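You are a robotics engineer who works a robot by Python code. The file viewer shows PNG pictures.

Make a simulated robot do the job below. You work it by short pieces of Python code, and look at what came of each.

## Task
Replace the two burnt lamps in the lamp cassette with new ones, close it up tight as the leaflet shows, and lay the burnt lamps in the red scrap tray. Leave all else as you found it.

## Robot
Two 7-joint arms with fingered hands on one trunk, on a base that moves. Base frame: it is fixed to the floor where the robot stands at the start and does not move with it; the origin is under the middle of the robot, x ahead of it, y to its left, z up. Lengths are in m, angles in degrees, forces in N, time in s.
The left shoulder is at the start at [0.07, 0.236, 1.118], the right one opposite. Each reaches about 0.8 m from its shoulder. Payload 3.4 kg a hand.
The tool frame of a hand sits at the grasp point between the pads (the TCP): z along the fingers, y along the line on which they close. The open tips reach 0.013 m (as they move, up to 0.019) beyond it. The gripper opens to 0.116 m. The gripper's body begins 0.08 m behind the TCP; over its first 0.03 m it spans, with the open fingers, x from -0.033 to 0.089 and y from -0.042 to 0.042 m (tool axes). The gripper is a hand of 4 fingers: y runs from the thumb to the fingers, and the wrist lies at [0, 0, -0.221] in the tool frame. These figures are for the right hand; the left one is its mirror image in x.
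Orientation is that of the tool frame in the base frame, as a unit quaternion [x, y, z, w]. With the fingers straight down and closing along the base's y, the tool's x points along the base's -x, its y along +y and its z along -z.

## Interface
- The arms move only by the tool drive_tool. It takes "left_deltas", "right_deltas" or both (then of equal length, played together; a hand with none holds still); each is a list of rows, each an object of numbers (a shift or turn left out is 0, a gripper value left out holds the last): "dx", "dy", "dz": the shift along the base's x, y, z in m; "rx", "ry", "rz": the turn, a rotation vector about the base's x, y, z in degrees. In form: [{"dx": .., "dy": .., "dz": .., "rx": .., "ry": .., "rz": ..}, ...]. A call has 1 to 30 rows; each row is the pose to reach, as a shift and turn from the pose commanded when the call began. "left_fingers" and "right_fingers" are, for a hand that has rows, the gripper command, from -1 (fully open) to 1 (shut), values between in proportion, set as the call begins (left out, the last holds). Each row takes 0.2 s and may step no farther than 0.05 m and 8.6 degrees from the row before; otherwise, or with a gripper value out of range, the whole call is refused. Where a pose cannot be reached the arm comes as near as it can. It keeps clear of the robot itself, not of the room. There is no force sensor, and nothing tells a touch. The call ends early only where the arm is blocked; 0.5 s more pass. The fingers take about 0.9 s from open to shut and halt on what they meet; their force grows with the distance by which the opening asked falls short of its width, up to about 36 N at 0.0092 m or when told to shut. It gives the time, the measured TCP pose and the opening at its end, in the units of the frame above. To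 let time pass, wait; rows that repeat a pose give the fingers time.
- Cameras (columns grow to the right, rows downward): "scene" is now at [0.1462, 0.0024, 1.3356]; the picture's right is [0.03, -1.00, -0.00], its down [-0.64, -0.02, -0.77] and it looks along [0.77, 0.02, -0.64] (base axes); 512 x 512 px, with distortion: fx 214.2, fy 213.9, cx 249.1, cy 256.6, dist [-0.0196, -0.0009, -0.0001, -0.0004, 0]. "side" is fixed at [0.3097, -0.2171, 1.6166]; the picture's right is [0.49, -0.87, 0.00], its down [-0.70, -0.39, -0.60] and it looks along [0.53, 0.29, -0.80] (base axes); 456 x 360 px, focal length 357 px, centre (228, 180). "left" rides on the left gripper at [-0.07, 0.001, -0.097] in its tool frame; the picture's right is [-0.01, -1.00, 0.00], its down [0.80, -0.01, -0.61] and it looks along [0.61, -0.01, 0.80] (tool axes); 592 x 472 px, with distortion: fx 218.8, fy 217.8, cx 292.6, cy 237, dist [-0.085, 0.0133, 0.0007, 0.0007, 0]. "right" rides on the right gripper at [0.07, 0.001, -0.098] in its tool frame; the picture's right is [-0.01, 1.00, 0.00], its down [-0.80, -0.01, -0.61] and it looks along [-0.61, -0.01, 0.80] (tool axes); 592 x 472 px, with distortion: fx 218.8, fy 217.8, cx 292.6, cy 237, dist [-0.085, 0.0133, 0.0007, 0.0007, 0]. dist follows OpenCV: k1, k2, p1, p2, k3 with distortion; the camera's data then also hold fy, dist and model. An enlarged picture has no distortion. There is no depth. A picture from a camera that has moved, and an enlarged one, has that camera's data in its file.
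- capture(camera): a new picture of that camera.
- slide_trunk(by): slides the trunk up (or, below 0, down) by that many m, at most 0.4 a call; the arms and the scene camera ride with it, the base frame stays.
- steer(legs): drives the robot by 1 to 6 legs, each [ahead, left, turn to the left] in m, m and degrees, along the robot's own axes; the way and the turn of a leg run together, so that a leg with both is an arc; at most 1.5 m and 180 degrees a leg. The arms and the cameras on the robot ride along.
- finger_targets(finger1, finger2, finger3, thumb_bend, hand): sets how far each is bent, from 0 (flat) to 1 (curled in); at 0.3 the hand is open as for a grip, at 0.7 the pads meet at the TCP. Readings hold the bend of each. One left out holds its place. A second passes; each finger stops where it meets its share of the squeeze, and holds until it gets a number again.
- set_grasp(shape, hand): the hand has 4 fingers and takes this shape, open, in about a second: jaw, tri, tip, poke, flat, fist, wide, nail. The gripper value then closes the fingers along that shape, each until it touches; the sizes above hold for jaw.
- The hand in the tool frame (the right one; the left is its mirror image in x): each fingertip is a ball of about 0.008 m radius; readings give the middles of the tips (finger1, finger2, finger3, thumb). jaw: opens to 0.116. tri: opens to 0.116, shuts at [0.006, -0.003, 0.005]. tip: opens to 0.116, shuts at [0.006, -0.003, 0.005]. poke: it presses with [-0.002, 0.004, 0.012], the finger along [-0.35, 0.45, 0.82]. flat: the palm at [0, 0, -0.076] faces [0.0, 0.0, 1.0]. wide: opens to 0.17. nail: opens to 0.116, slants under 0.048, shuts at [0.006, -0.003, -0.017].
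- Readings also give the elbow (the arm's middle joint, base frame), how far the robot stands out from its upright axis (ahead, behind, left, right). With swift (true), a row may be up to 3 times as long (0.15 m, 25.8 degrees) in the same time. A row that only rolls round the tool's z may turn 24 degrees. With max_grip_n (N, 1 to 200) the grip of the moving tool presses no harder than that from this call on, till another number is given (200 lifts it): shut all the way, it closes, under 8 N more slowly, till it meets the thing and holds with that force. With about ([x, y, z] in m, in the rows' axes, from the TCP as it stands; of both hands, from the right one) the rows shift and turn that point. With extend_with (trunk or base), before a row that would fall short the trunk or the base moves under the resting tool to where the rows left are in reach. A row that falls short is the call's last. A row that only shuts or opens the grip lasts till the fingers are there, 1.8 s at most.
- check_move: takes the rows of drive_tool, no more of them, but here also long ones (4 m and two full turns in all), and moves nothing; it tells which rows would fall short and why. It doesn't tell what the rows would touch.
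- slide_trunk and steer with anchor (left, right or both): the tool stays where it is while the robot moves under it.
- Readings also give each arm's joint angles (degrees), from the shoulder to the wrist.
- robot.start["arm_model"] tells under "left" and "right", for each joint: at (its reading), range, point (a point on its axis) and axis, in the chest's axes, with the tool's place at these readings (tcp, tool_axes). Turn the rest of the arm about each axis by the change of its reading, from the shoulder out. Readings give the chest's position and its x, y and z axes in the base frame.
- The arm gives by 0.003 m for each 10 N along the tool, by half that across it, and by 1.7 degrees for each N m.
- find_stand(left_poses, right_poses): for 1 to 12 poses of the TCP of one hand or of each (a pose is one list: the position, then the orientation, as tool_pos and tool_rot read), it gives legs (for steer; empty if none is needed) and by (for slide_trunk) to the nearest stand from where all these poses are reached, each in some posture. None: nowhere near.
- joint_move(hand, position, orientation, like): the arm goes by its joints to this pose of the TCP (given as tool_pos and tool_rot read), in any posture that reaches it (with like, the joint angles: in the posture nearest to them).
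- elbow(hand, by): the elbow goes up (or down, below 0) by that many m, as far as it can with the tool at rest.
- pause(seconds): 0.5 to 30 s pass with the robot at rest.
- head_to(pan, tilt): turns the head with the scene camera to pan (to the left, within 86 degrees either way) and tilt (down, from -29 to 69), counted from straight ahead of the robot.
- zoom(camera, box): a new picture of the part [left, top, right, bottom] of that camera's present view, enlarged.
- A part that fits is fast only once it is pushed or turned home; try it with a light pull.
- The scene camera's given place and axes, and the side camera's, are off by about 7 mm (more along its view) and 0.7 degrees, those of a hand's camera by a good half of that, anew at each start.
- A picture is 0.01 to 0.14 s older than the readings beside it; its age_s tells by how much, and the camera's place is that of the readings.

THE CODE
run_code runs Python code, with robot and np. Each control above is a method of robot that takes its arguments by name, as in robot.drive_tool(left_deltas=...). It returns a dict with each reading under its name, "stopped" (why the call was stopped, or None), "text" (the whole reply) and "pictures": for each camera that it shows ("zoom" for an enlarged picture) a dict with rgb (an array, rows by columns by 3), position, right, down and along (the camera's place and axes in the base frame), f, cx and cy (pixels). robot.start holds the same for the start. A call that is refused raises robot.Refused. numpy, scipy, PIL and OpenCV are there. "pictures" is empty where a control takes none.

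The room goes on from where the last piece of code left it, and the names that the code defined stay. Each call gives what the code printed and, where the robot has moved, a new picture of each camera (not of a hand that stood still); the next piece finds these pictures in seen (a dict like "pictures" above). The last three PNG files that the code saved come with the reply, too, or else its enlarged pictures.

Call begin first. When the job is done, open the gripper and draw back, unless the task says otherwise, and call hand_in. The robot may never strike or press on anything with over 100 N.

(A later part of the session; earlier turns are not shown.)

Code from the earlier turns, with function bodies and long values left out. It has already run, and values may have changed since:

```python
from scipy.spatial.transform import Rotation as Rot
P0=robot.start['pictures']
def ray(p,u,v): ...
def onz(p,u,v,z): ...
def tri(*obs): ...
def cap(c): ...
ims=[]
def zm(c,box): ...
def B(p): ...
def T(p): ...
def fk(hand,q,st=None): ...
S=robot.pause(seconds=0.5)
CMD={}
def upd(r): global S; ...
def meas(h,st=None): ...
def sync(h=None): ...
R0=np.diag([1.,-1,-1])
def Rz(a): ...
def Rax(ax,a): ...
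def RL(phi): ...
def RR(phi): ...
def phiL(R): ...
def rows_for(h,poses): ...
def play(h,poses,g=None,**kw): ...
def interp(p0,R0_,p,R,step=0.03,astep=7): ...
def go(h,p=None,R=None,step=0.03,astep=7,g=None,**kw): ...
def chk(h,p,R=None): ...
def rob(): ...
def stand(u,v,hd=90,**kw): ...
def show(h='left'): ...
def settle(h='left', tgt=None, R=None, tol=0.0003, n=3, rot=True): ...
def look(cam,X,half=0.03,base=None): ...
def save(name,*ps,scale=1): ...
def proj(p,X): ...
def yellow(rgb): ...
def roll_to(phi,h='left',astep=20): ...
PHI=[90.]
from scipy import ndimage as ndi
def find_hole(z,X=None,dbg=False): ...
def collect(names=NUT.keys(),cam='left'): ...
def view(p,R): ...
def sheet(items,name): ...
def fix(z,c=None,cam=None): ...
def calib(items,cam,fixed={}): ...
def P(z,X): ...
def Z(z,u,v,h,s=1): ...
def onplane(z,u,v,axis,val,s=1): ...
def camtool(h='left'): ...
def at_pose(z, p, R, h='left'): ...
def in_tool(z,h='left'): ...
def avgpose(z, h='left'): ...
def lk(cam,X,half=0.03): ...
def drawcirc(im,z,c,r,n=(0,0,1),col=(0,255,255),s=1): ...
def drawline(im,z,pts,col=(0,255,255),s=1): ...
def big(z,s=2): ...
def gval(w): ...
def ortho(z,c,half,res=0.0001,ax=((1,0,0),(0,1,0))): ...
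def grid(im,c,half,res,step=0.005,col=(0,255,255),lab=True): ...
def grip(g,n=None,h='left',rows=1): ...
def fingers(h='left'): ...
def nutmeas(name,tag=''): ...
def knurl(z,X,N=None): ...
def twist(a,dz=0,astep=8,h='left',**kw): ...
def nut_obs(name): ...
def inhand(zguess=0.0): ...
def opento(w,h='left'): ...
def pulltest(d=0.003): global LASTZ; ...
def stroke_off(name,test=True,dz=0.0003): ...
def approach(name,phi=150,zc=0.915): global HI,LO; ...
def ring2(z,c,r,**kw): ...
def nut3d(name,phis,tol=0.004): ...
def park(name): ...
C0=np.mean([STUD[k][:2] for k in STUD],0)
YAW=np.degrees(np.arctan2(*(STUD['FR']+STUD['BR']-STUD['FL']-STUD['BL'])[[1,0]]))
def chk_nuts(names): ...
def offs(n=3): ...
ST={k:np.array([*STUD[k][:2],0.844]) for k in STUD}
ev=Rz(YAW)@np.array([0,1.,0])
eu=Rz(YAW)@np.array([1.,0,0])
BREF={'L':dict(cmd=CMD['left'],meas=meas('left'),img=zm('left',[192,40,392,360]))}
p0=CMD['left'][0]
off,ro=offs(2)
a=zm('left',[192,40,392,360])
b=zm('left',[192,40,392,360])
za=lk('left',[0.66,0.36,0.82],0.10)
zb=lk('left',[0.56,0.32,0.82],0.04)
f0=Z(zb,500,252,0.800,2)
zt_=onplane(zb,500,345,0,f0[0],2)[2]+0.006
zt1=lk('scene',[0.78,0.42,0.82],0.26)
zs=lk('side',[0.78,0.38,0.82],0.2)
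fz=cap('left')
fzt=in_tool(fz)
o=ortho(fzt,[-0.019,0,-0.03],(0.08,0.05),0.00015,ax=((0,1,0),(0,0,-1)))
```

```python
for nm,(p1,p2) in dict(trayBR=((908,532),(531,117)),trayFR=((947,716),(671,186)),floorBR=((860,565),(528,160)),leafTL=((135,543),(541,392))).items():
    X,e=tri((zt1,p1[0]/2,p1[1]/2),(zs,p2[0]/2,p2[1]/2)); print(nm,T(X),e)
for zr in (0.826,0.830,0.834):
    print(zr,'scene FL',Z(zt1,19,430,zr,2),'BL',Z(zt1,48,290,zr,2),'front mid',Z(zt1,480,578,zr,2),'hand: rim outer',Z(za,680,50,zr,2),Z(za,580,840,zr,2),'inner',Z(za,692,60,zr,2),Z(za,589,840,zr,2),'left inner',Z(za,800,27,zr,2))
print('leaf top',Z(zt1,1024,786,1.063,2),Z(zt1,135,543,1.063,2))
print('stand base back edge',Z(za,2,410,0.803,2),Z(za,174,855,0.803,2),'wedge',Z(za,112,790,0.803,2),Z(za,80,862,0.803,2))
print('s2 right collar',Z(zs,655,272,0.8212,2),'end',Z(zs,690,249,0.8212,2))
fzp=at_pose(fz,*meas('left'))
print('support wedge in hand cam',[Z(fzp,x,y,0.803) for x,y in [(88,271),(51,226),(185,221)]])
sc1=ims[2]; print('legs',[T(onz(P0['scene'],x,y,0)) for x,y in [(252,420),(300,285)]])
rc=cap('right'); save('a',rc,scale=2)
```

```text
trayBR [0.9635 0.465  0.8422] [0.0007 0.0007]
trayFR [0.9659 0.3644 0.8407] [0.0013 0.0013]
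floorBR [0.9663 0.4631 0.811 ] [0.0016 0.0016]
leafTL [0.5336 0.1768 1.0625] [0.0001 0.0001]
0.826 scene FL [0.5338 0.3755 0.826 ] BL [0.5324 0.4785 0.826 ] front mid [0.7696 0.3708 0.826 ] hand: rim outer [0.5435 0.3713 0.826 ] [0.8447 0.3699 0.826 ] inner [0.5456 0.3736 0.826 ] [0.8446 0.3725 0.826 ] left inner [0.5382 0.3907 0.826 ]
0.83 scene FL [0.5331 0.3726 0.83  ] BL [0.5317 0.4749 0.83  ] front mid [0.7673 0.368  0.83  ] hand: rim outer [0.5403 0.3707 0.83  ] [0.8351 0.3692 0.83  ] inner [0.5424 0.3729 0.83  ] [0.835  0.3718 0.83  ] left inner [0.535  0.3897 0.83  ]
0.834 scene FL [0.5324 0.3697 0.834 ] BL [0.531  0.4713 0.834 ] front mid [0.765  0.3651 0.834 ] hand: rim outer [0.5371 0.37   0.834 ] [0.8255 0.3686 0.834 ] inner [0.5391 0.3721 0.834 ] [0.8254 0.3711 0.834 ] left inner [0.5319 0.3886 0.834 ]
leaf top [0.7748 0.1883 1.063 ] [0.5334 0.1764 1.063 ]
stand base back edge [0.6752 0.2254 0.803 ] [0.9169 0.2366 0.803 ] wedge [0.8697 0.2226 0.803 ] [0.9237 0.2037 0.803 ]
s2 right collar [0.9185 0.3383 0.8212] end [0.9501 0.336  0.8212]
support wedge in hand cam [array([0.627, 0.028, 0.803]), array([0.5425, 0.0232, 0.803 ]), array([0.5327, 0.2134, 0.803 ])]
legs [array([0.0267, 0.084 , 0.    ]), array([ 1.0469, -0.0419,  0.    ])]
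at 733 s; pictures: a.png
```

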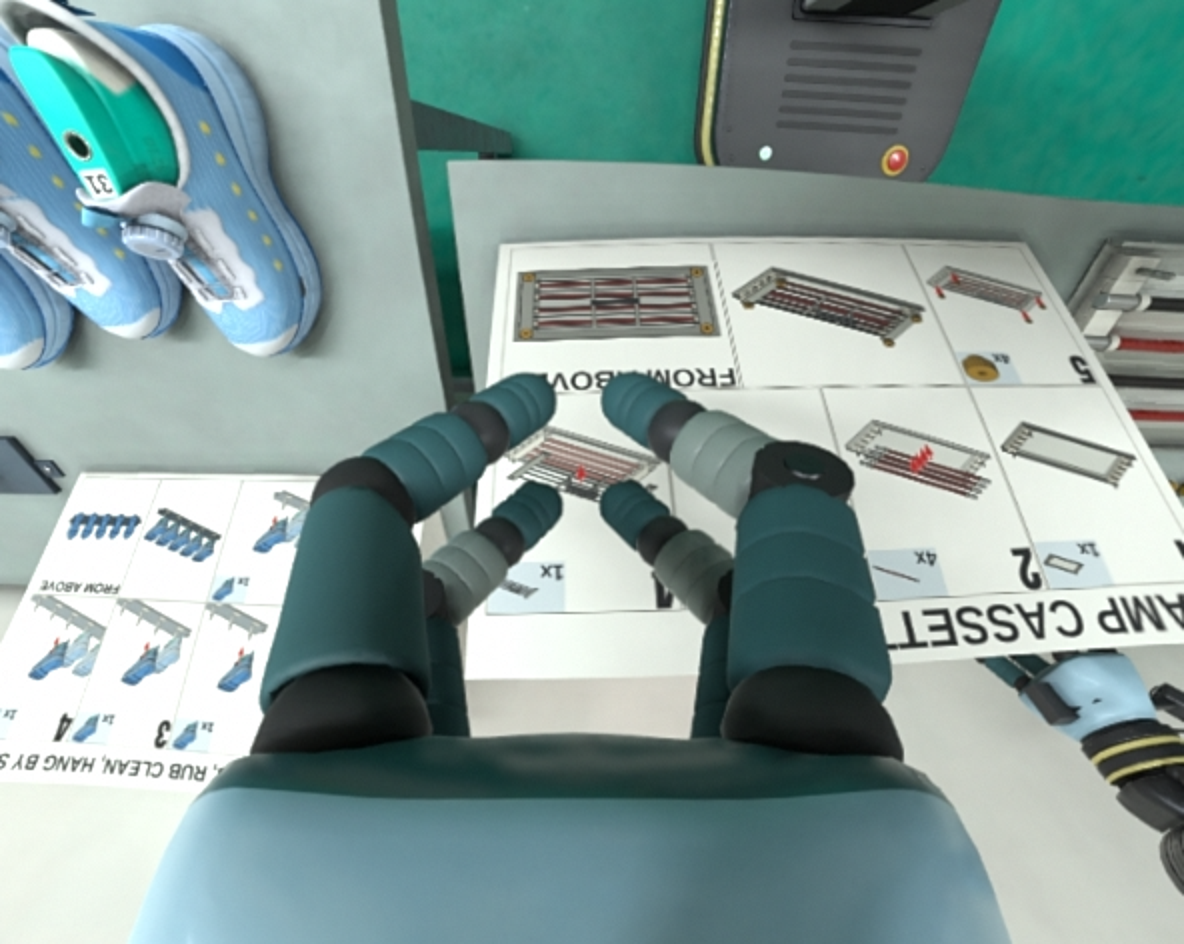

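```python
LP=[]
for s_ in np.linspace(0,1,22):
    for t_ in np.linspace(0,1,14):
        a=np.array([0.5408,0.026,0.804])*(1-t_)+np.array([0.5335,0.180,1.063])*t_
        LP.append(a+s_*np.array([0.39,0.019,0]))
    for t_ in np.linspace(0,1,10):
        LP.append(np.array([0.533,0.212-0.03*t_,0.80+0.24*t_])+s_*np.array([0.39,0.019,0]))
LP=np.array(LP)
def segd(a,b,Pn):
    d=b-a; t=np.clip((Pn-a)@d/max(d@d,1e-9),0,1); return np.linalg.norm(Pn-a-t[:,None]*d,axis=1).min()
def clear(q=None,st=None):
    st=st or S; pts,Rt,ax=fk('left',q if q is not None else st['left_joint angles'],st); pts=np.array([T(x) for x in pts])
    sh,el,wr,tcp=pts[1],pts[3],pts[5],pts[7]; palm=tcp+(wr-tcp)*0.4
    return dict(upper=round(segd(sh,el,LP)-0.06,3),fore=round(segd(el,wr,LP)-0.048,3),wrist=round(segd(wr,wr,LP)-0.065,3),hand=round(segd(wr,palm,LP)-0.058,3),wall=round(0.505-max(wr[1]+0.065,el[1]+0.06),3))
print(clear())
go('left',[0.33,0.25,0.92],step=0.03)
upd(robot.slide_trunk(by=0.085)); stand(0.45,-0.225); upd(robot.head_to(pan=18,tilt=60)); sync(); show()
LAMP={i+1:np.array([*C0,0.8198])+ev*d for i,d in enumerate([-0.05325,-0.01775,0.01775,0.05325])}
RLamp=RL(180+YAW); PHI[0]=180+YAW
go('left',LAMP[1]+[0,0,0.08],RLamp); go('left',LAMP[1]+[0,0,0.035],step=0.012); off,ro=offs(2); show(); fingers()
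z=lk('left',LAMP[1]+[-0.03,0,0],0.06)
o=ortho(z,LAMP[1]+[-0.03,0,0],(0.06,0.03),0.0001); save('a',grid(o,LAMP[1]+[-0.03,0,0],(0.06,0.03),0.0001)); print(LAMP[1],z['pose'][0])
```

```text
{'upper': np.float64(0.291), 'fore': np.float64(0.14), 'wrist': np.float64(0.124), 'hand': np.float64(0.107), 'wall': np.float64(0.105)}
stand (array([ 0.4477, -0.2301]), np.float64(91.0))
left pos [0.3194 0.1923 1.0016] err mm [0. 0. 0.] rot err [0. 0. 0.] phi 179.9 open 0.0175 q [88.7, 38.8, -106.1, 108.8, -96.7, 74.3, 69.9] elbow [0.0544 0.0643 1.3095] t 740.1
offs [[-0.0, 1.7, 0.3], [0.3, 1.3, 0.2]] [-0.02  0.03  0.28]
left pos [0.2574 0.0661 0.8546] err mm [ 0.9432  0.5019 -0.2   ] rot err [-0.11 -0.01  0.26] phi 179.9 open 0.0175 q [71.5, 50.6, -121.8, 120.2, -128.1, 59.3, 82.7] elbow [0.0068 0.0118 1.2472] t 745.8
open 0.0175 bend [0.64, 0.64, 0.64, 0.64] tips [[-19.6, 16.3, 3.4], [19.5, 16.2, 5.4], [19.1, -17.5, 5.6], [-19.1, -17.7, 5.7]]
[0.2564 0.0656 0.8198] [0.2567 0.0669 0.855 ]
at 746 s; pictures: scene, right, left, side, a.png
```

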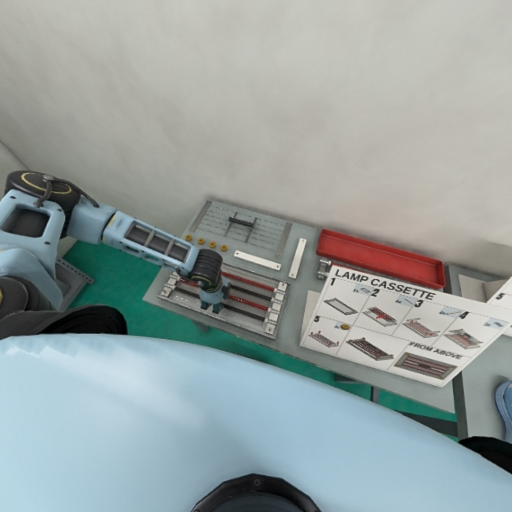

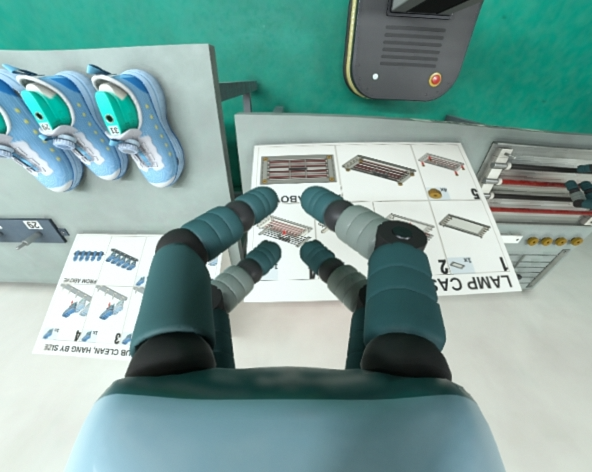

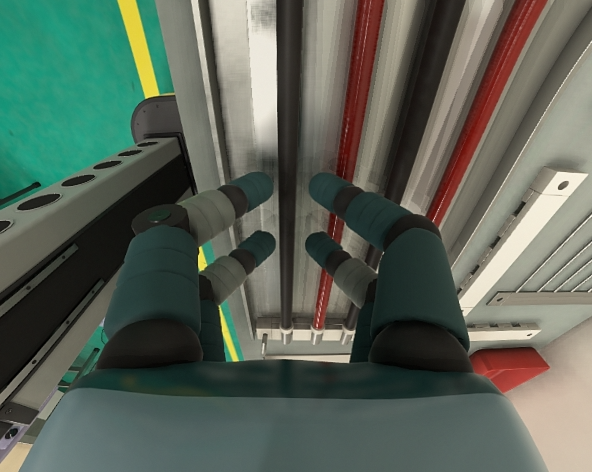

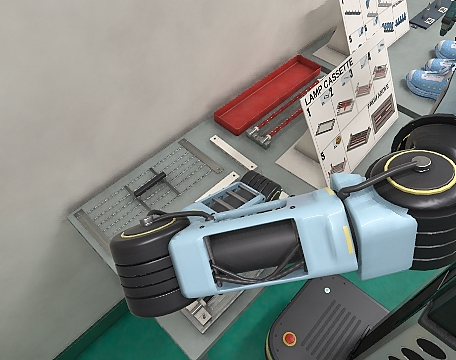

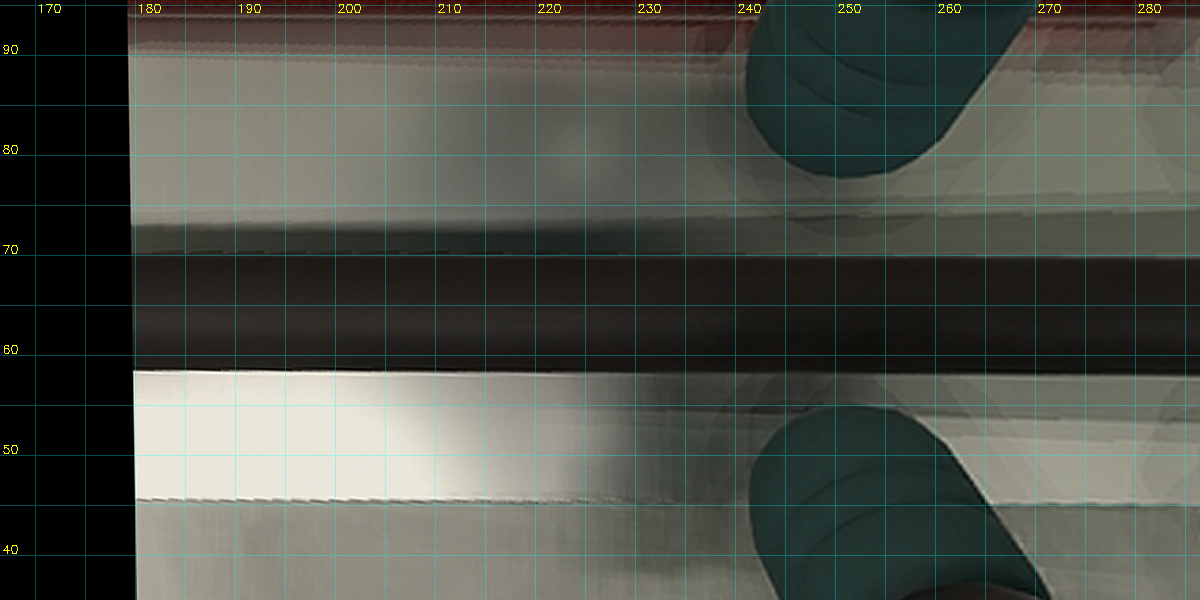

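```python
def tube_y(zax=0.0048,xs=(-0.075,-0.04),dark=True,z=None):
    # lateral place and heading of a tube lying along the tool's x, at tool depth zax
    z=z or zm('left',[192,10,392,170]); zt=at_pose(z,np.zeros(3),R0); res=0.0001
    c=[(xs[0]+xs[1])/2,0,-zax]; o=ortho(zt,c,((xs[1]-xs[0])/2,0.02),res).astype(float)
    f=(o[...,0]-0.5*(o[...,1]+o[...,2]))/(o.sum(2)+30) if not dark else -np.log(o.mean(2)+10)
    out=[]
    for part in np.array_split(f,3,axis=1):
        pr=ndi.gaussian_filter1d(part.mean(1),1.5); g=np.gradient(pr); w=120
        sc=[max(g[i-w//2-4:i-w//2+5])+max(-g[i+w//2-4:i+w//2+5])+0.05*(pr[i-55:i+55].mean()) for i in range(70,len(pr)-70)]; i=70+int(np.argmax(sc))
        a=i-64+np.argmax(g[i-64:i-55]); b=i+56+np.argmax(-g[i+56:i+65])
        out.append(-(0.02-((a+b)/2+0.5)*res))
    return np.array(out),o.astype(np.uint8)
LREF={k:lk('scene',LAMP[2]+eu*d+ev*0.01775,0.07) for k,d in (('L',-0.175),('R',0.175))}
go('left',CMD['left'][0]+[0,-0.0026,-0.018],Rz(-0.25)@RLamp,step=0.008); upd(robot.pause(seconds=0.5)); show()
y,o=tube_y(meas('left')[0][2]-0.8198); print('tube y',y*1000)
p,R=CMD['left']; go('left',p+R@[0,y.mean(),0]+[0,0,0.8248-p[2]],step=0.004); upd(robot.pause(seconds=0.5)); show()
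y,o2=tube_y(meas('left')[0][2]-0.8198); print('tube y',y*1000)
z0=zm('left',[192,140,392,360]); save('a',z0,o,o2); save('b',*LREF.values())
```

```text
left pos [0.257  0.0635 0.8371] err mm [0.5154 0.4967 0.3   ] rot err [-0.11 -0.01 -0.07] phi 179.3 open 0.0175 q [69.1, 49.2, -122.1, 117.4, -129.9, 57.6, 82.7] elbow [0.0127 0.0116 1.2394] t 747.2
tube y [0.4  0.35 0.35]
left pos [0.257  0.0635 0.825 ] err mm [0.5194 0.8634 0.2   ] rot err [-0.11 -0.01 -0.07] phi 179.3 open 0.0175 q [67.4, 47.9, -122.1, 115.0, -130.8, 56.3, 82.8] elbow [0.0182 0.0152 1.2315] t 748.9
tube y [0.5  0.45 0.4 ]
at 749 s; pictures: scene, left, side, a.png, b.png
```

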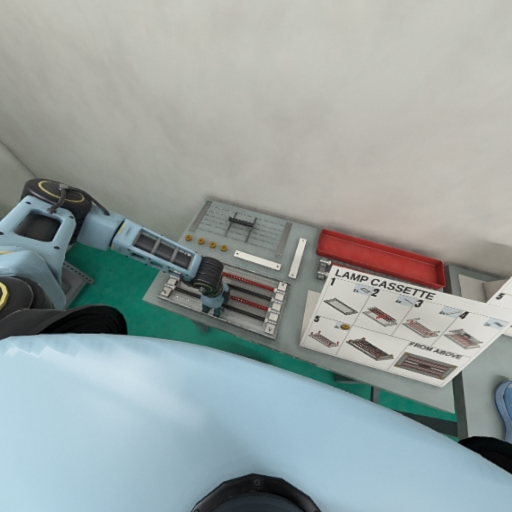

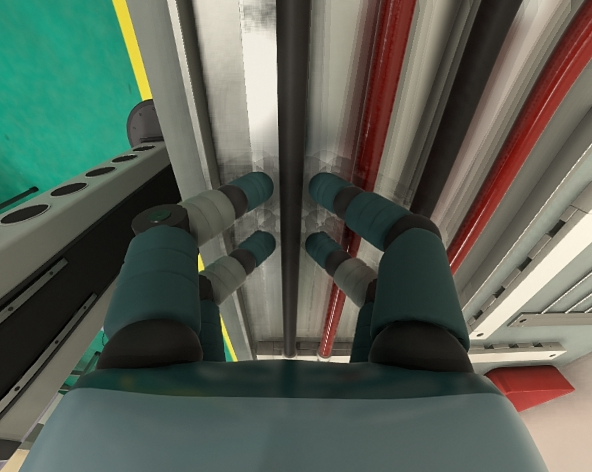

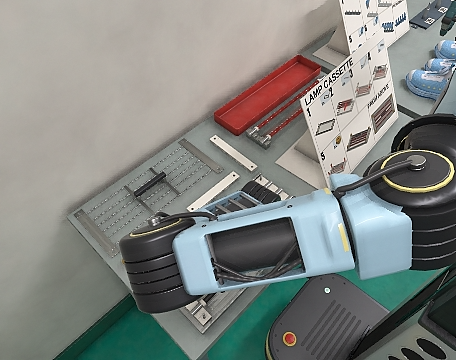

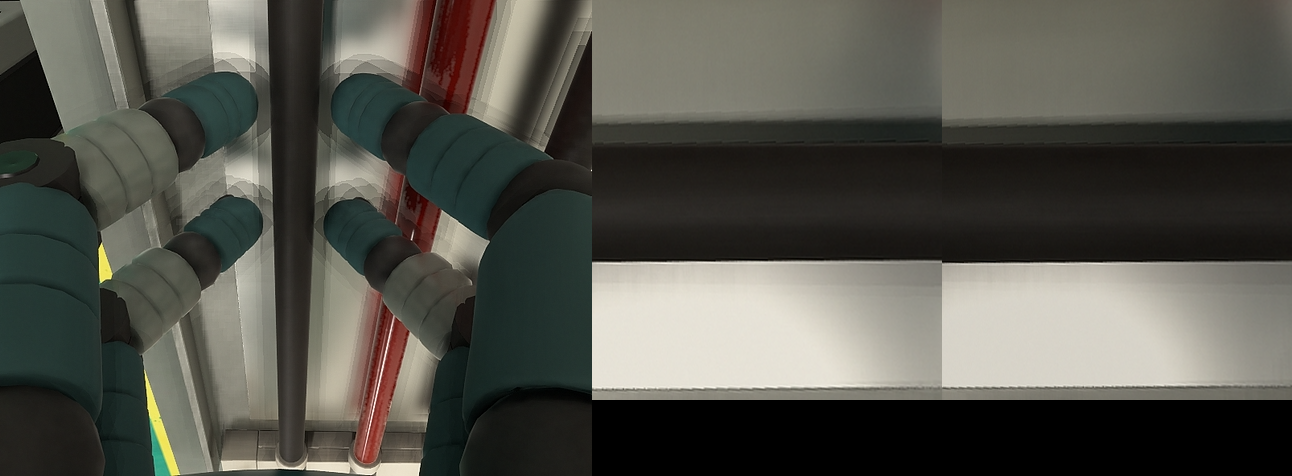

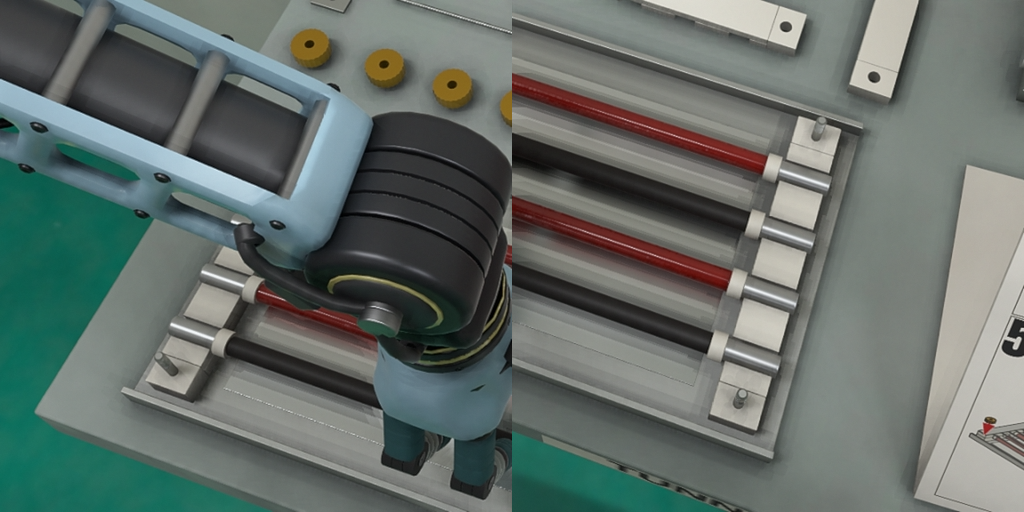

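```python
def ends(X,half=0.06): return [lk('scene',np.array(X)+eu*d,half) for d in (-0.175,0.175)]
grip(1,10,rows=3); upd(robot.pause(seconds=0.7)); fingers(); show()
LPICK={1:dict(cmd=CMD['left'],meas=meas('left'),img=zm('left',[192,140,392,360]))}
p0=CMD['left'][0]
go('left',p0+[0,0,0.012],step=0.003); upd(robot.pause(seconds=0.5)); fingers(); a=zm('left',[192,140,392,360]); show()
save('a',LPICK[1]['img'],a); save('b',*ends(LAMP[1]))
```

```text
open 0.0084 bend [0.68, 0.68, 0.68, 0.67] tips [[-18.6, 11.5, 3.9], [18.9, 11.2, 4.8], [19.2, -12.6, 3.6], [-19.3, -11.3, 4.1]]
left pos [0.2568 0.0635 0.8248] err mm [0.3965 0.9334 0.    ] rot err [-0.11 -0.01 -0.07] phi 179.3 open 0.0084 q [67.4, 47.9, -122.2, 115.0, -130.8, 56.3, 82.7] elbow [0.0182 0.0152 1.2315] t 750.7
open 0.0084 bend [0.68, 0.68, 0.68, 0.67] tips [[-18.6, 11.5, 3.9], [18.9, 11.2, 4.8], [19.2, -12.6, 3.6], [-19.3, -11.3, 4.1]]
left pos [0.2556 0.0619 0.8365] err mm [-0.8301 -0.6462 -0.3   ] rot err [-0.11 -0.01 -0.07] phi 179.3 open 0.0084 q [69.9, 48.9, -123.3, 117.4, -129.9, 57.0, 83.4] elbow [0.0192 0.0159 1.2429] t 752.4
at 752 s; pictures: scene, left, side, a.png, b.png
```

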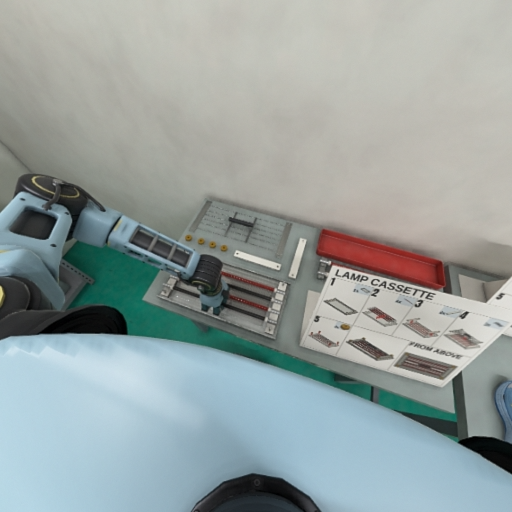

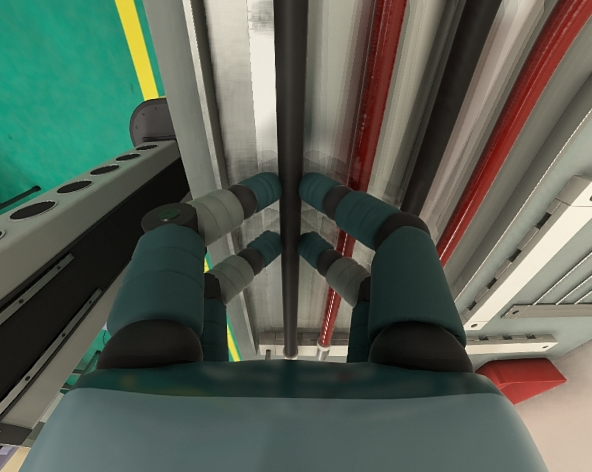

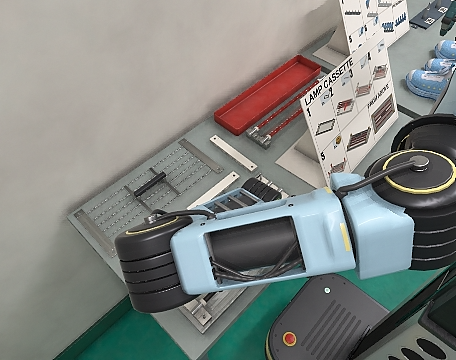

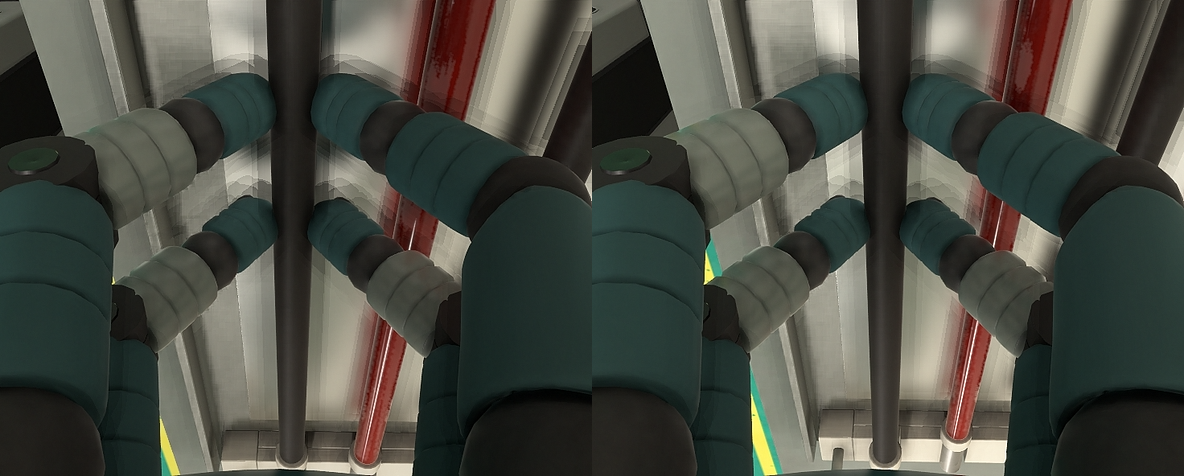

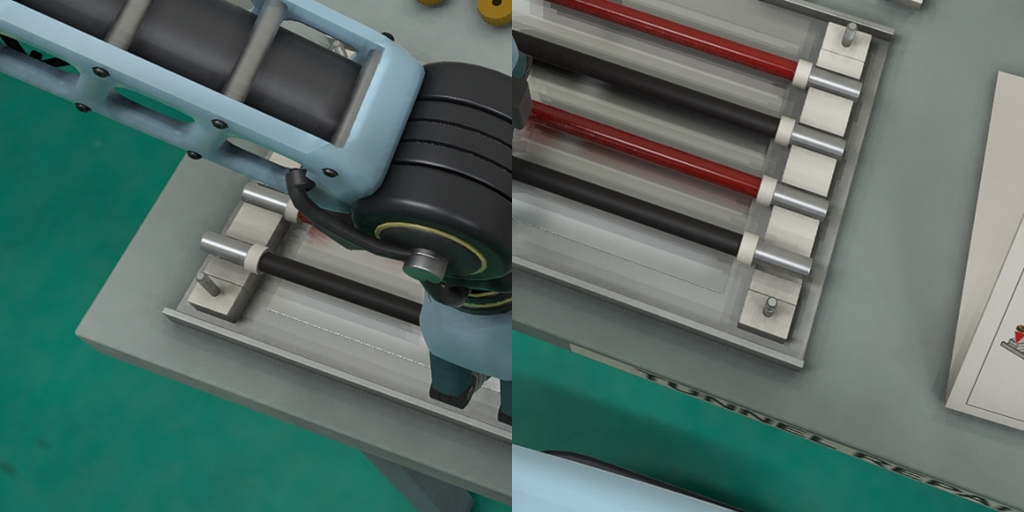

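```python
XFER=np.array([0.36,0.315,0.96])
def to_xfer():
    go('left',[CMD['left'][0][0],CMD['left'][0][1],0.90],step=0.012)
    go('left',[0.257,0.30,0.95],RLamp,step=0.025); go('left',XFER,step=0.025)
to_xfer(); show(); print(clear())
(u0,v0),h0=rob(); d=Rz(-h0)@np.array([0.655-u0,-0.215-v0,0])
r=upd(robot.steer(legs=[[float(d[0]),float(d[1]),0],[0,0,float(47-h0)]],anchor='left')); print(r['stopped'])
upd(robot.pause(seconds=1)); sync(); print(rob()); show(); show('right'); print(clear()); fingers()
upd(robot.head_to(pan=25,tilt=55))
```

```text
left pos [0.3609 0.316  0.9587] err mm [ 0.8987  1.0325 -1.3   ] rot err [ 0.14 -0.21 -0.08] phi 179.6 open 0.0085 q [81.7, 15.3, -104.6, 64.9, -90.3, 71.1, 49.0] elbow [0.16   0.1037 1.2801] t 758.1
{'upper': np.float64(0.379), 'fore': np.float64(0.2), 'wrist': np.float64(0.183), 'hand': np.float64(0.158), 'wall': np.float64(0.129)}
None
(array([ 0.6638, -0.2101]), np.float64(45.900000000000006))
left pos [0.3726 0.3226 0.9595] err mm [0. 0. 0.] rot err [0. 0. 0.] phi 178.2 open 0.0081 q [80.5, 124.5, -111.1, 108.1, -94.0, 60.9, 26.0] elbow [0.2767 0.0762 1.3306] t 770.4
right pos [ 1.1345 -0.3631  1.1572] err mm [0. 0. 0.] rot err [0. 0. 0.] phi 45.9 open 0.0111 q [91.6, 128.0, -77.5, 137.2, 99.5, -100.1, -80.1] elbow [ 0.9414 -0.59    1.3188] t 770.4
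{'upper': np.float64(0.251), 'fore': np.float64(0.197), 'wrist': np.float64(0.18), 'hand': np.float64(0.155), 'wall': np.float64(0.121)}
open 0.0081 bend [0.68, 0.68, 0.68, 0.68] tips [[-18.8, 10.9, 3.9], [18.8, 10.8, 3.0], [19.6, -11.3, 4.7], [-19.3, -11.3, 4.1]]
at 772 s; pictures: scene, right, left, side
```

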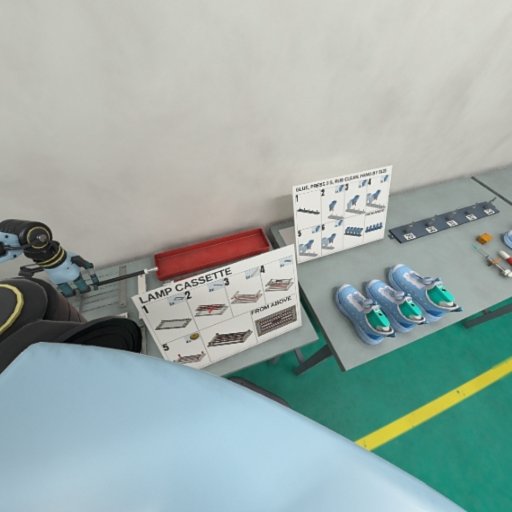

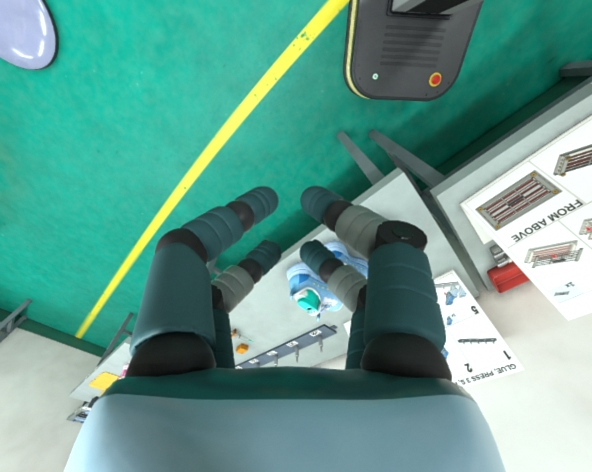

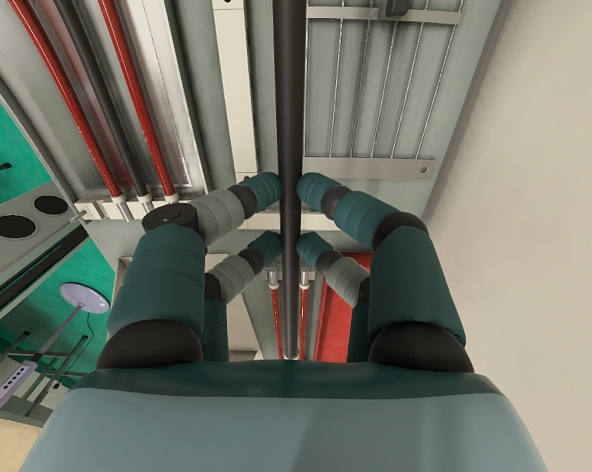

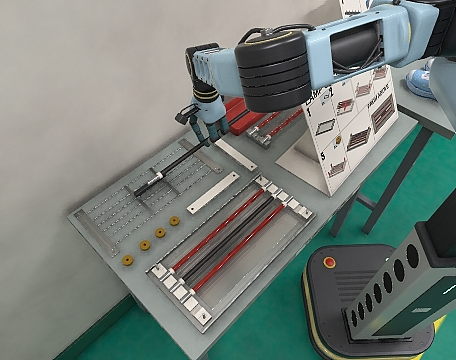

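```python
def safe_go(p,R=None,step=0.025,seg=0.08,minc=0.015):
    p0,R0_=CMD['left']; R=R0_ if R is None else R; n=int(max(1,np.ceil(np.linalg.norm(np.array(p)-p0)/seg)))
    rv=Rot.from_matrix(R@R0_.T).as_rotvec()
    for i in range(1,n+1):
        r=go('left',p0+(np.array(p)-p0)*i/n,Rot.from_rotvec(rv*i/n).as_matrix()@R0_,step=step); c=clear()
        assert not r['stopped'] and min(c.values())>minc,(r['stopped'],c)
    print({k:float(v) for k,v in c.items()})
safe_go([0.50,0.38,0.95],RLamp); safe_go([0.749,0.42,0.93]); show()
safe_go([0.749,0.42,0.885],step=0.012); off,ro=offs(2); show()
hz=cap('left'); hz['cam']='left'; hz['st']=S; hz=at_pose(hz,*avgpose(hz))
sd=lk('side',[0.75,0.42,0.85],0.19); sc=lk('scene',[0.75,0.42,0.85],0.24)
save('a',sd,scale=2); save('b',sc,scale=2); save('c',lk('left',[0.72,0.42,0.83],0.08),scale=2)
```

```text
{'upper': 0.227, 'fore': 0.17, 'wrist': 0.161, 'hand': 0.136, 'wall': 0.065}
{'upper': 0.173, 'fore': 0.176, 'wrist': 0.178, 'hand': 0.16, 'wall': 0.025}
left pos [0.7491 0.4166 0.9323] err mm [ 0.1112 -3.3631  2.3   ] rot err [-0.14  0.21  0.03] phi 179.7 open 0.0081 q [82.0, 55.2, -108.6, 75.6, -88.1, 64.6, 64.5] elbow [0.5111 0.2719 1.284 ] t 780.1
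{'upper': 0.155, 'fore': 0.152, 'wrist': 0.165, 'hand': 0.156, 'wall': 0.024}
offs [[0.5, -2.0, -0.4], [0.3, -2.2, -0.4]] [-0.16  0.19  0.06]
left pos [0.75   0.4182 0.8844] err mm [ 1.0221 -1.7661 -0.6   ] rot err [-0.14  0.21  0.03] phi 179.7 open 0.0081 q [75.7, 50.5, -108.5, 68.0, -87.4, 59.3, 62.1] elbow [0.5309 0.2725 1.2615] t 784.1
at 784 s; pictures: scene, left, side, a.png, b.png, c.png
```

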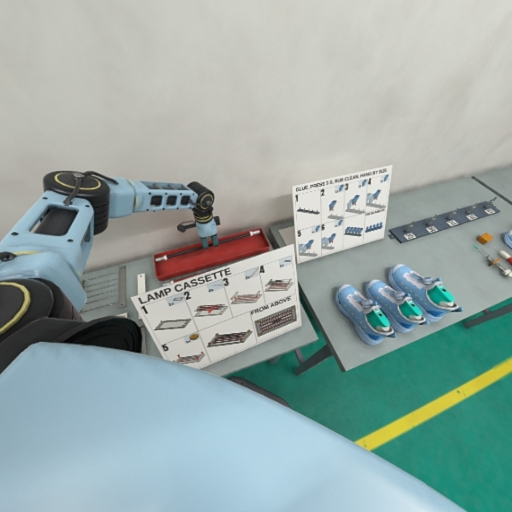

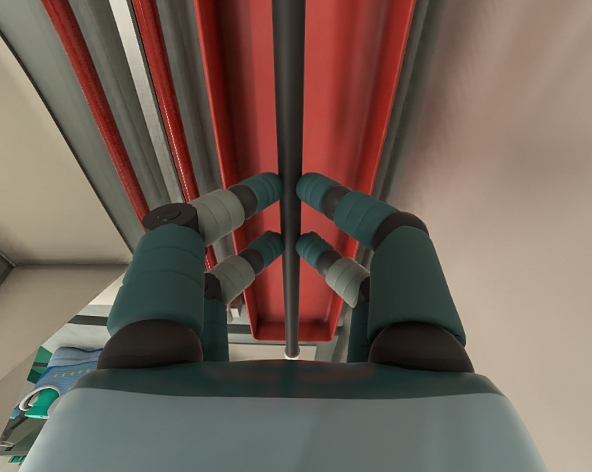

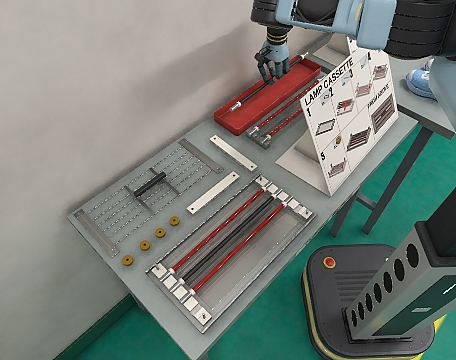

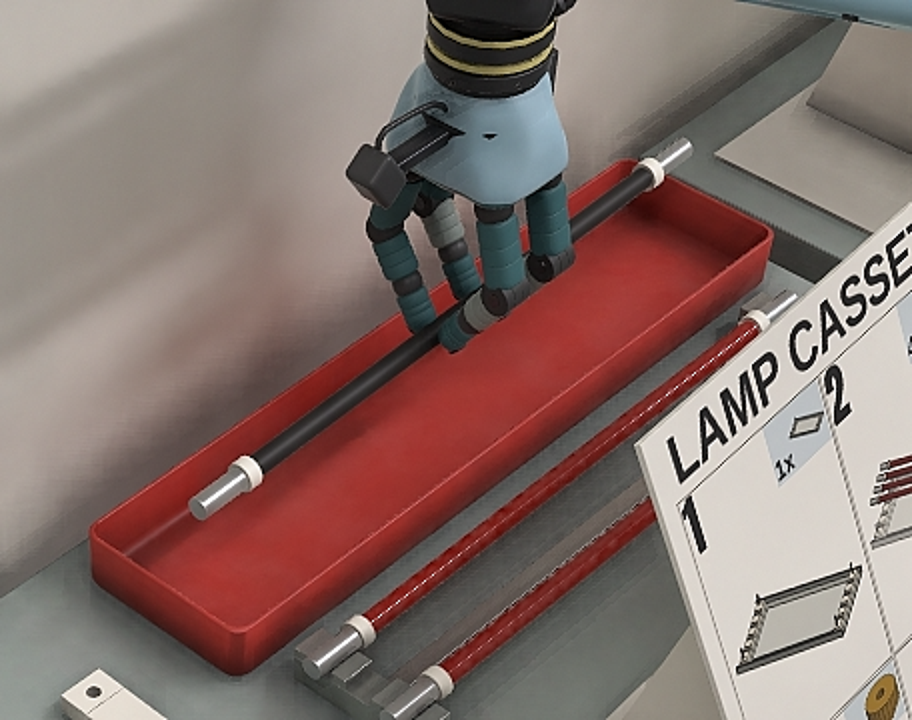

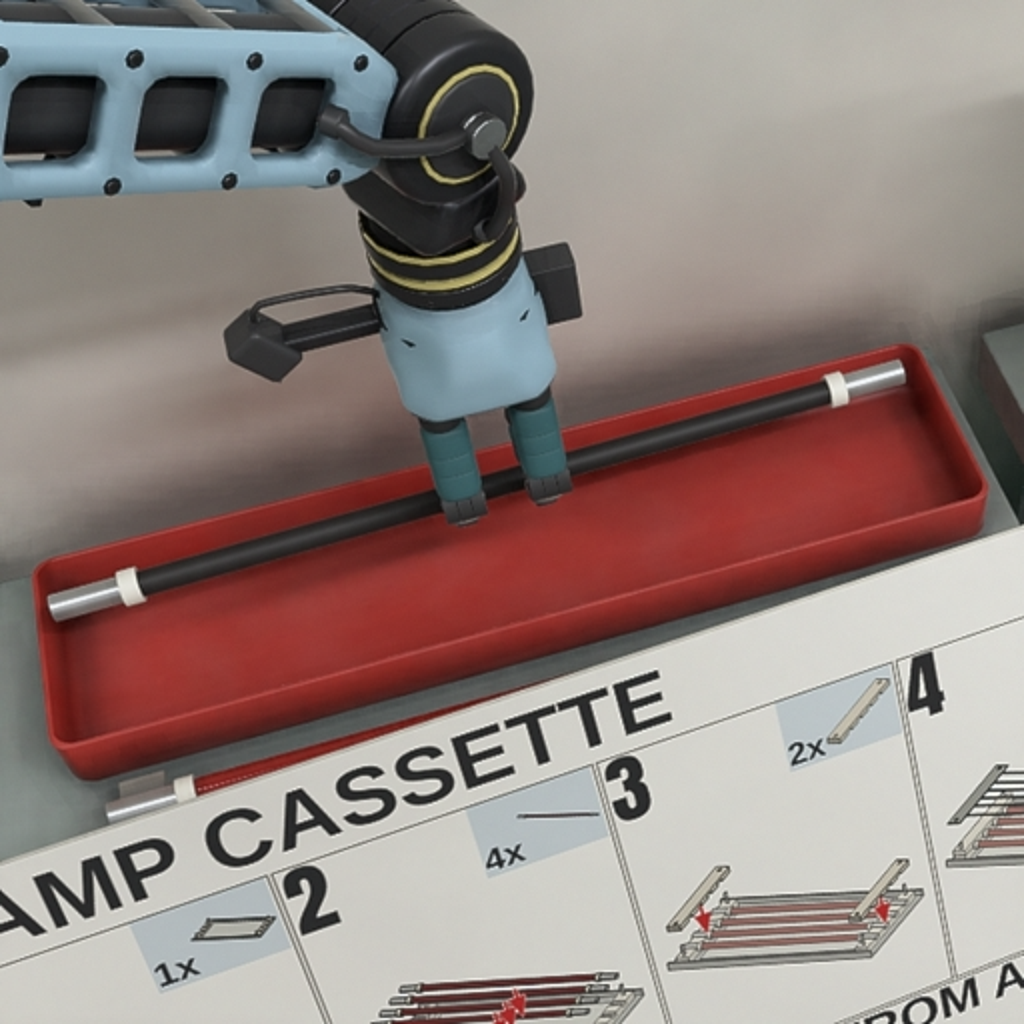

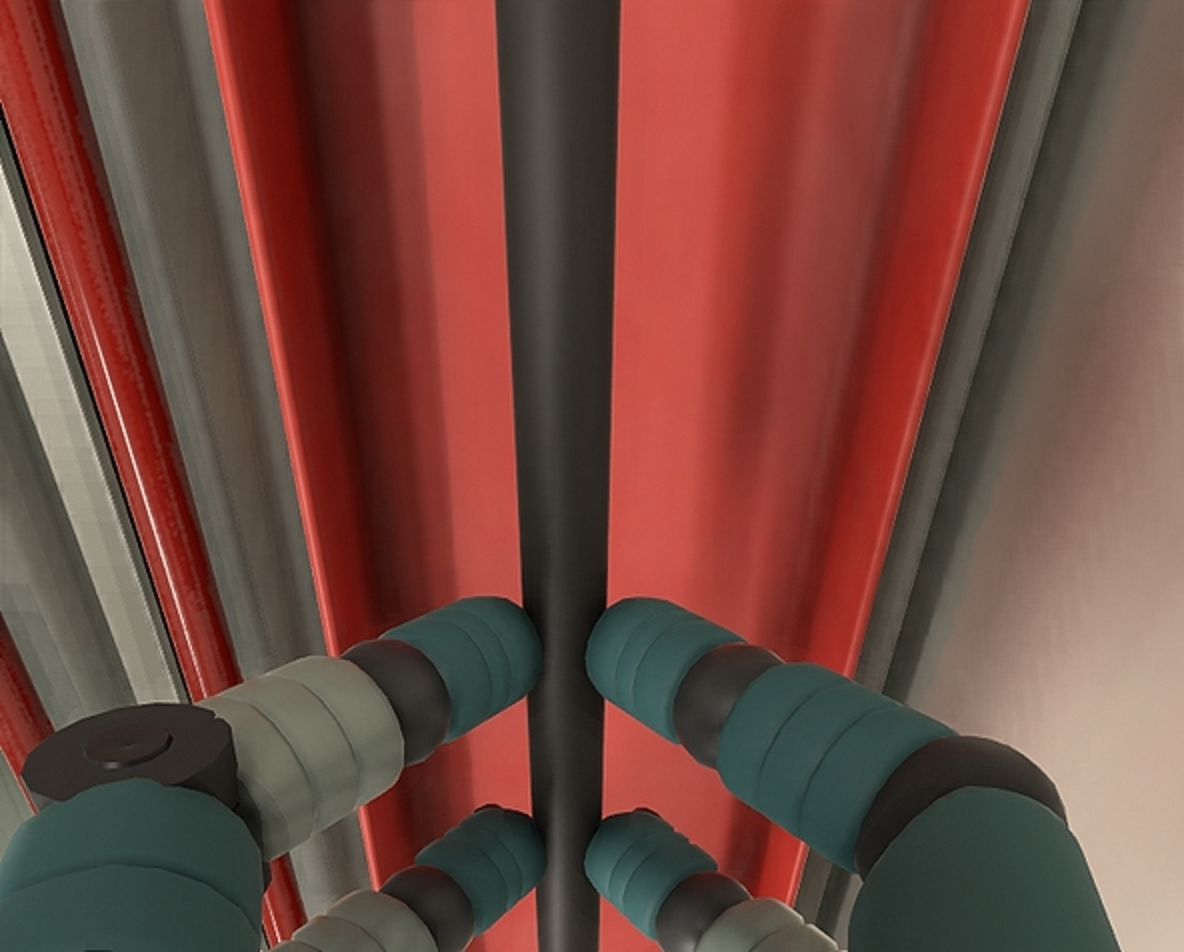

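```python
hc=lk('left',[0.72,0.42,0.83],0.08)
for nm,(p1,p2) in dict(lampL=((53,607),(199,510)),lampR=((903,371),(688,147)),trayBL=((36,565),(91,533)),trayFL=((57,745),(233,635)),trayBR=((913,347),(628,159)),trayFR=((987,492),(772,232))).items():
    X,e=tri((sc,p1[0]/2,p1[1]/2),(sd,p2[0]/2,p2[1]/2)); print(nm,T(X),e)
print(meas('left')[0])
for zr in (0.830,0.835,0.840):
    print(zr,'near outer',Z(hc,204,0,zr,2),Z(hc,328,650,zr,2),'near inner',Z(hc,219,0,zr,2),'far inner',Z(hc,1015,0,zr,2),'far outer',Z(hc,1030,0,zr,2),Z(hc,862,650,zr,2))
```

```text
lampL [0.5487 0.4149 0.8758] [0.0013 0.0013]
lampR [0.9467 0.4174 0.8811] [0.0005 0.0005]
trayBL [0.5323 0.4748 0.8349] [0.0018 0.0018]
trayFL [0.5312 0.3751 0.8311] [0.001 0.001]
trayBR [0.974  0.4703 0.8352] [0.0005 0.0005]
trayFR [0.9737 0.3687 0.8353] [0.0001 0.0001]
[0.75   0.4182 0.8844]
0.83 near outer [0.6587 0.3664 0.83  ] [0.7538 0.366  0.83  ] near inner [0.6587 0.3685 0.83  ] far inner [0.6575 0.4767 0.83  ] far outer [0.6575 0.4787 0.83  ] [0.7517 0.4788 0.83  ]
0.835 near outer [0.6595 0.3682 0.835 ] [0.7515 0.3678 0.835 ] near inner [0.6595 0.3702 0.835 ] far inner [0.6584 0.4748 0.835 ] far outer [0.6584 0.4768 0.835 ] [0.7495 0.4768 0.835 ]
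0.84 near outer [0.6603 0.3699 0.84  ] [0.7492 0.3695 0.84  ] near inner [0.6603 0.3719 0.84  ] far inner [0.6593 0.4729 0.84  ] far outer [0.6592 0.4748 0.84  ] [0.7472 0.4749 0.84  ]
at 784 s; pictures: 1258_zoom.png
```

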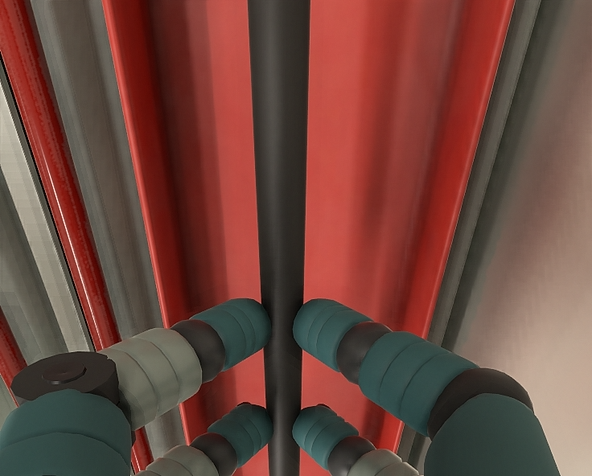

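```python
Rt=Rax(eu,10)@RLamp
safe_go(np.array([0.754,0.433,0.86])-off,Rt,step=0.01); safe_go(np.array([0.754,0.433,0.828])-off,step=0.006); upd(robot.pause(seconds=0.5)); show()
c=cap('left'); c['st']=S; off=avgpose(c)[0]-CMD['left'][0]; print(off)
go('left',np.array([0.754,0.433,0.8178])-off,step=0.003); upd(robot.pause(seconds=0.5)); show()
save('a',lk('side',[0.75,0.42,0.82],0.19),scale=2); save('b',zm('left',[192,140,392,360]))
```

```text
{'upper': 0.148, 'fore': 0.13, 'wrist': 0.136, 'hand': 0.143, 'wall': 0.049}
{'upper': 0.13, 'fore': 0.114, 'wrist': 0.134, 'hand': 0.141, 'wall': 0.048}
left pos [0.7532 0.4331 0.8282] err mm [-0.3456 -2.0094 -0.1887] rot err [-0.13 -0.16  0.19] phi 179.8 open 0.0082 q [69.8, 45.1, -111.9, 63.3, -99.1, 47.3, 71.9] elbow [0.5491 0.2654 1.2344] t 788.0
[-0.0005 -0.0028 -0.0001]
left pos [0.7557 0.4332 0.8192] err mm [ 1.1908 -2.6419  1.2695] rot err [-0.04 -0.04  0.2 ] phi 179.8 open 0.0084 q [68.3, 43.3, -111.5, 60.3, -98.3, 46.6, 70.8] elbow [0.5557 0.2616 1.2293] t 789.7
at 790 s; pictures: scene, left, side, a.png, b.png
```

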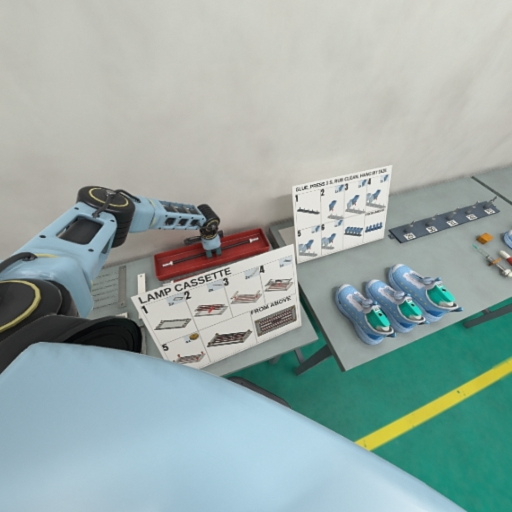

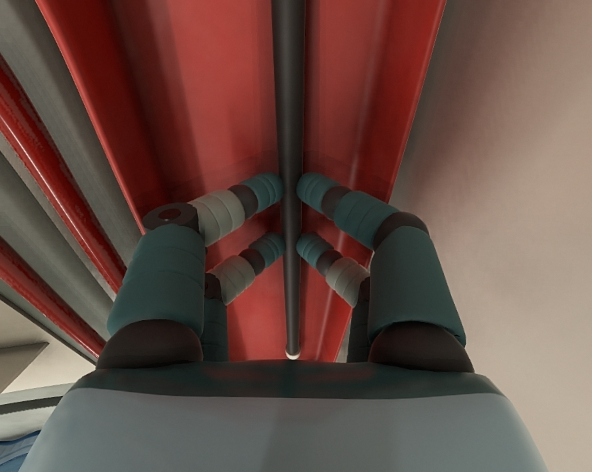

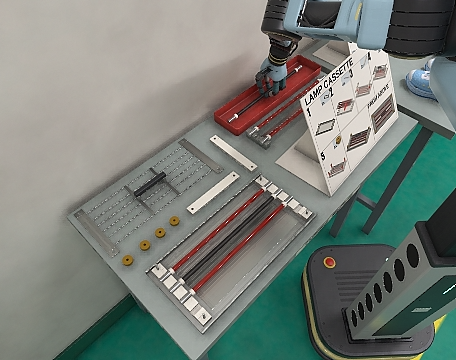

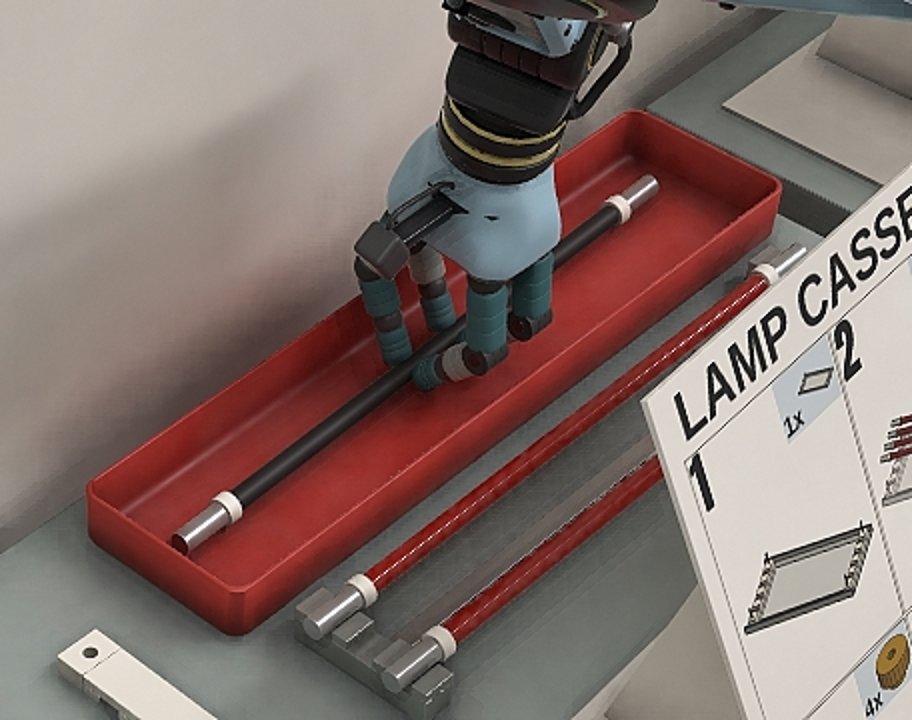

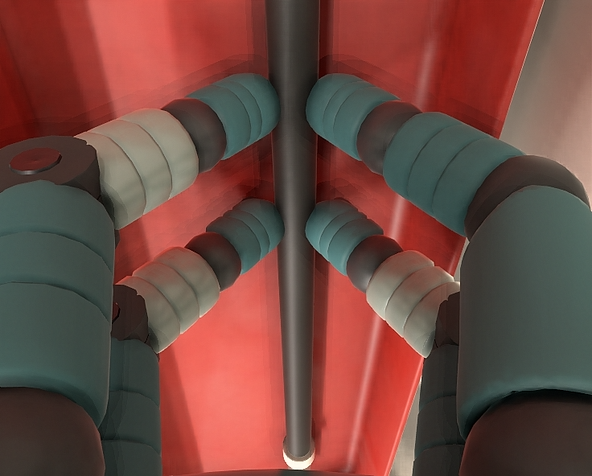

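```python
opento(0.018); upd(robot.pause(seconds=0.5)); fingers()
go('left',CMD['left'][0]+[0,-0.002,0.02],step=0.004); safe_go(CMD['left'][0]+[0,-0.008,0.07],step=0.012)
SP={1:np.array([0.7477,0.2860,0.8212]),2:np.array([0.7477,0.3368,0.8212])}
R1=Rax(eu,-5)@RLamp
safe_go([SP[1][0],0.33,0.91],RLamp); safe_go(SP[1]+[0,0.005,0.06],R1,step=0.012); off,ro=offs(2); show()
sd=lk('side',[0.75,0.36,0.85],0.19); save('a',sd,scale=2); save('b',lk('scene',[0.75,0.36,0.9],0.24),scale=2)
```

```text
open 0.0171 bend [0.65, 0.66, 0.65, 0.64] tips [[-19.0, 15.3, 3.9], [19.0, 14.7, 3.8], [19.0, -14.7, 4.1], [-19.2, -15.8, 4.1]]
{'upper': 0.168, 'fore': 0.147, 'wrist': 0.137, 'hand': 0.142, 'wall': 0.058}
{'upper': 0.172, 'fore': 0.105, 'wrist': 0.088, 'hand': 0.071, 'wall': 0.112}
{'upper': 0.161, 'fore': 0.074, 'wrist': 0.057, 'hand': 0.035, 'wall': 0.134}
offs [[0.5, -2.4, 0.5], [0.0, -2.3, 0.6]] [0.06 0.12 0.15]
left pos [0.747  0.2883 0.8817] err mm [-0.7073 -2.6696  0.5   ] rot err [0.01 0.13 0.13] phi 179.8 open 0.0183 q [77.3, 57.6, -113.4, 96.3, -96.4, 57.6, 84.5] elbow [0.4986 0.27   1.2745] t 801.6
at 802 s; pictures: scene, left, side, a.png, b.png
```

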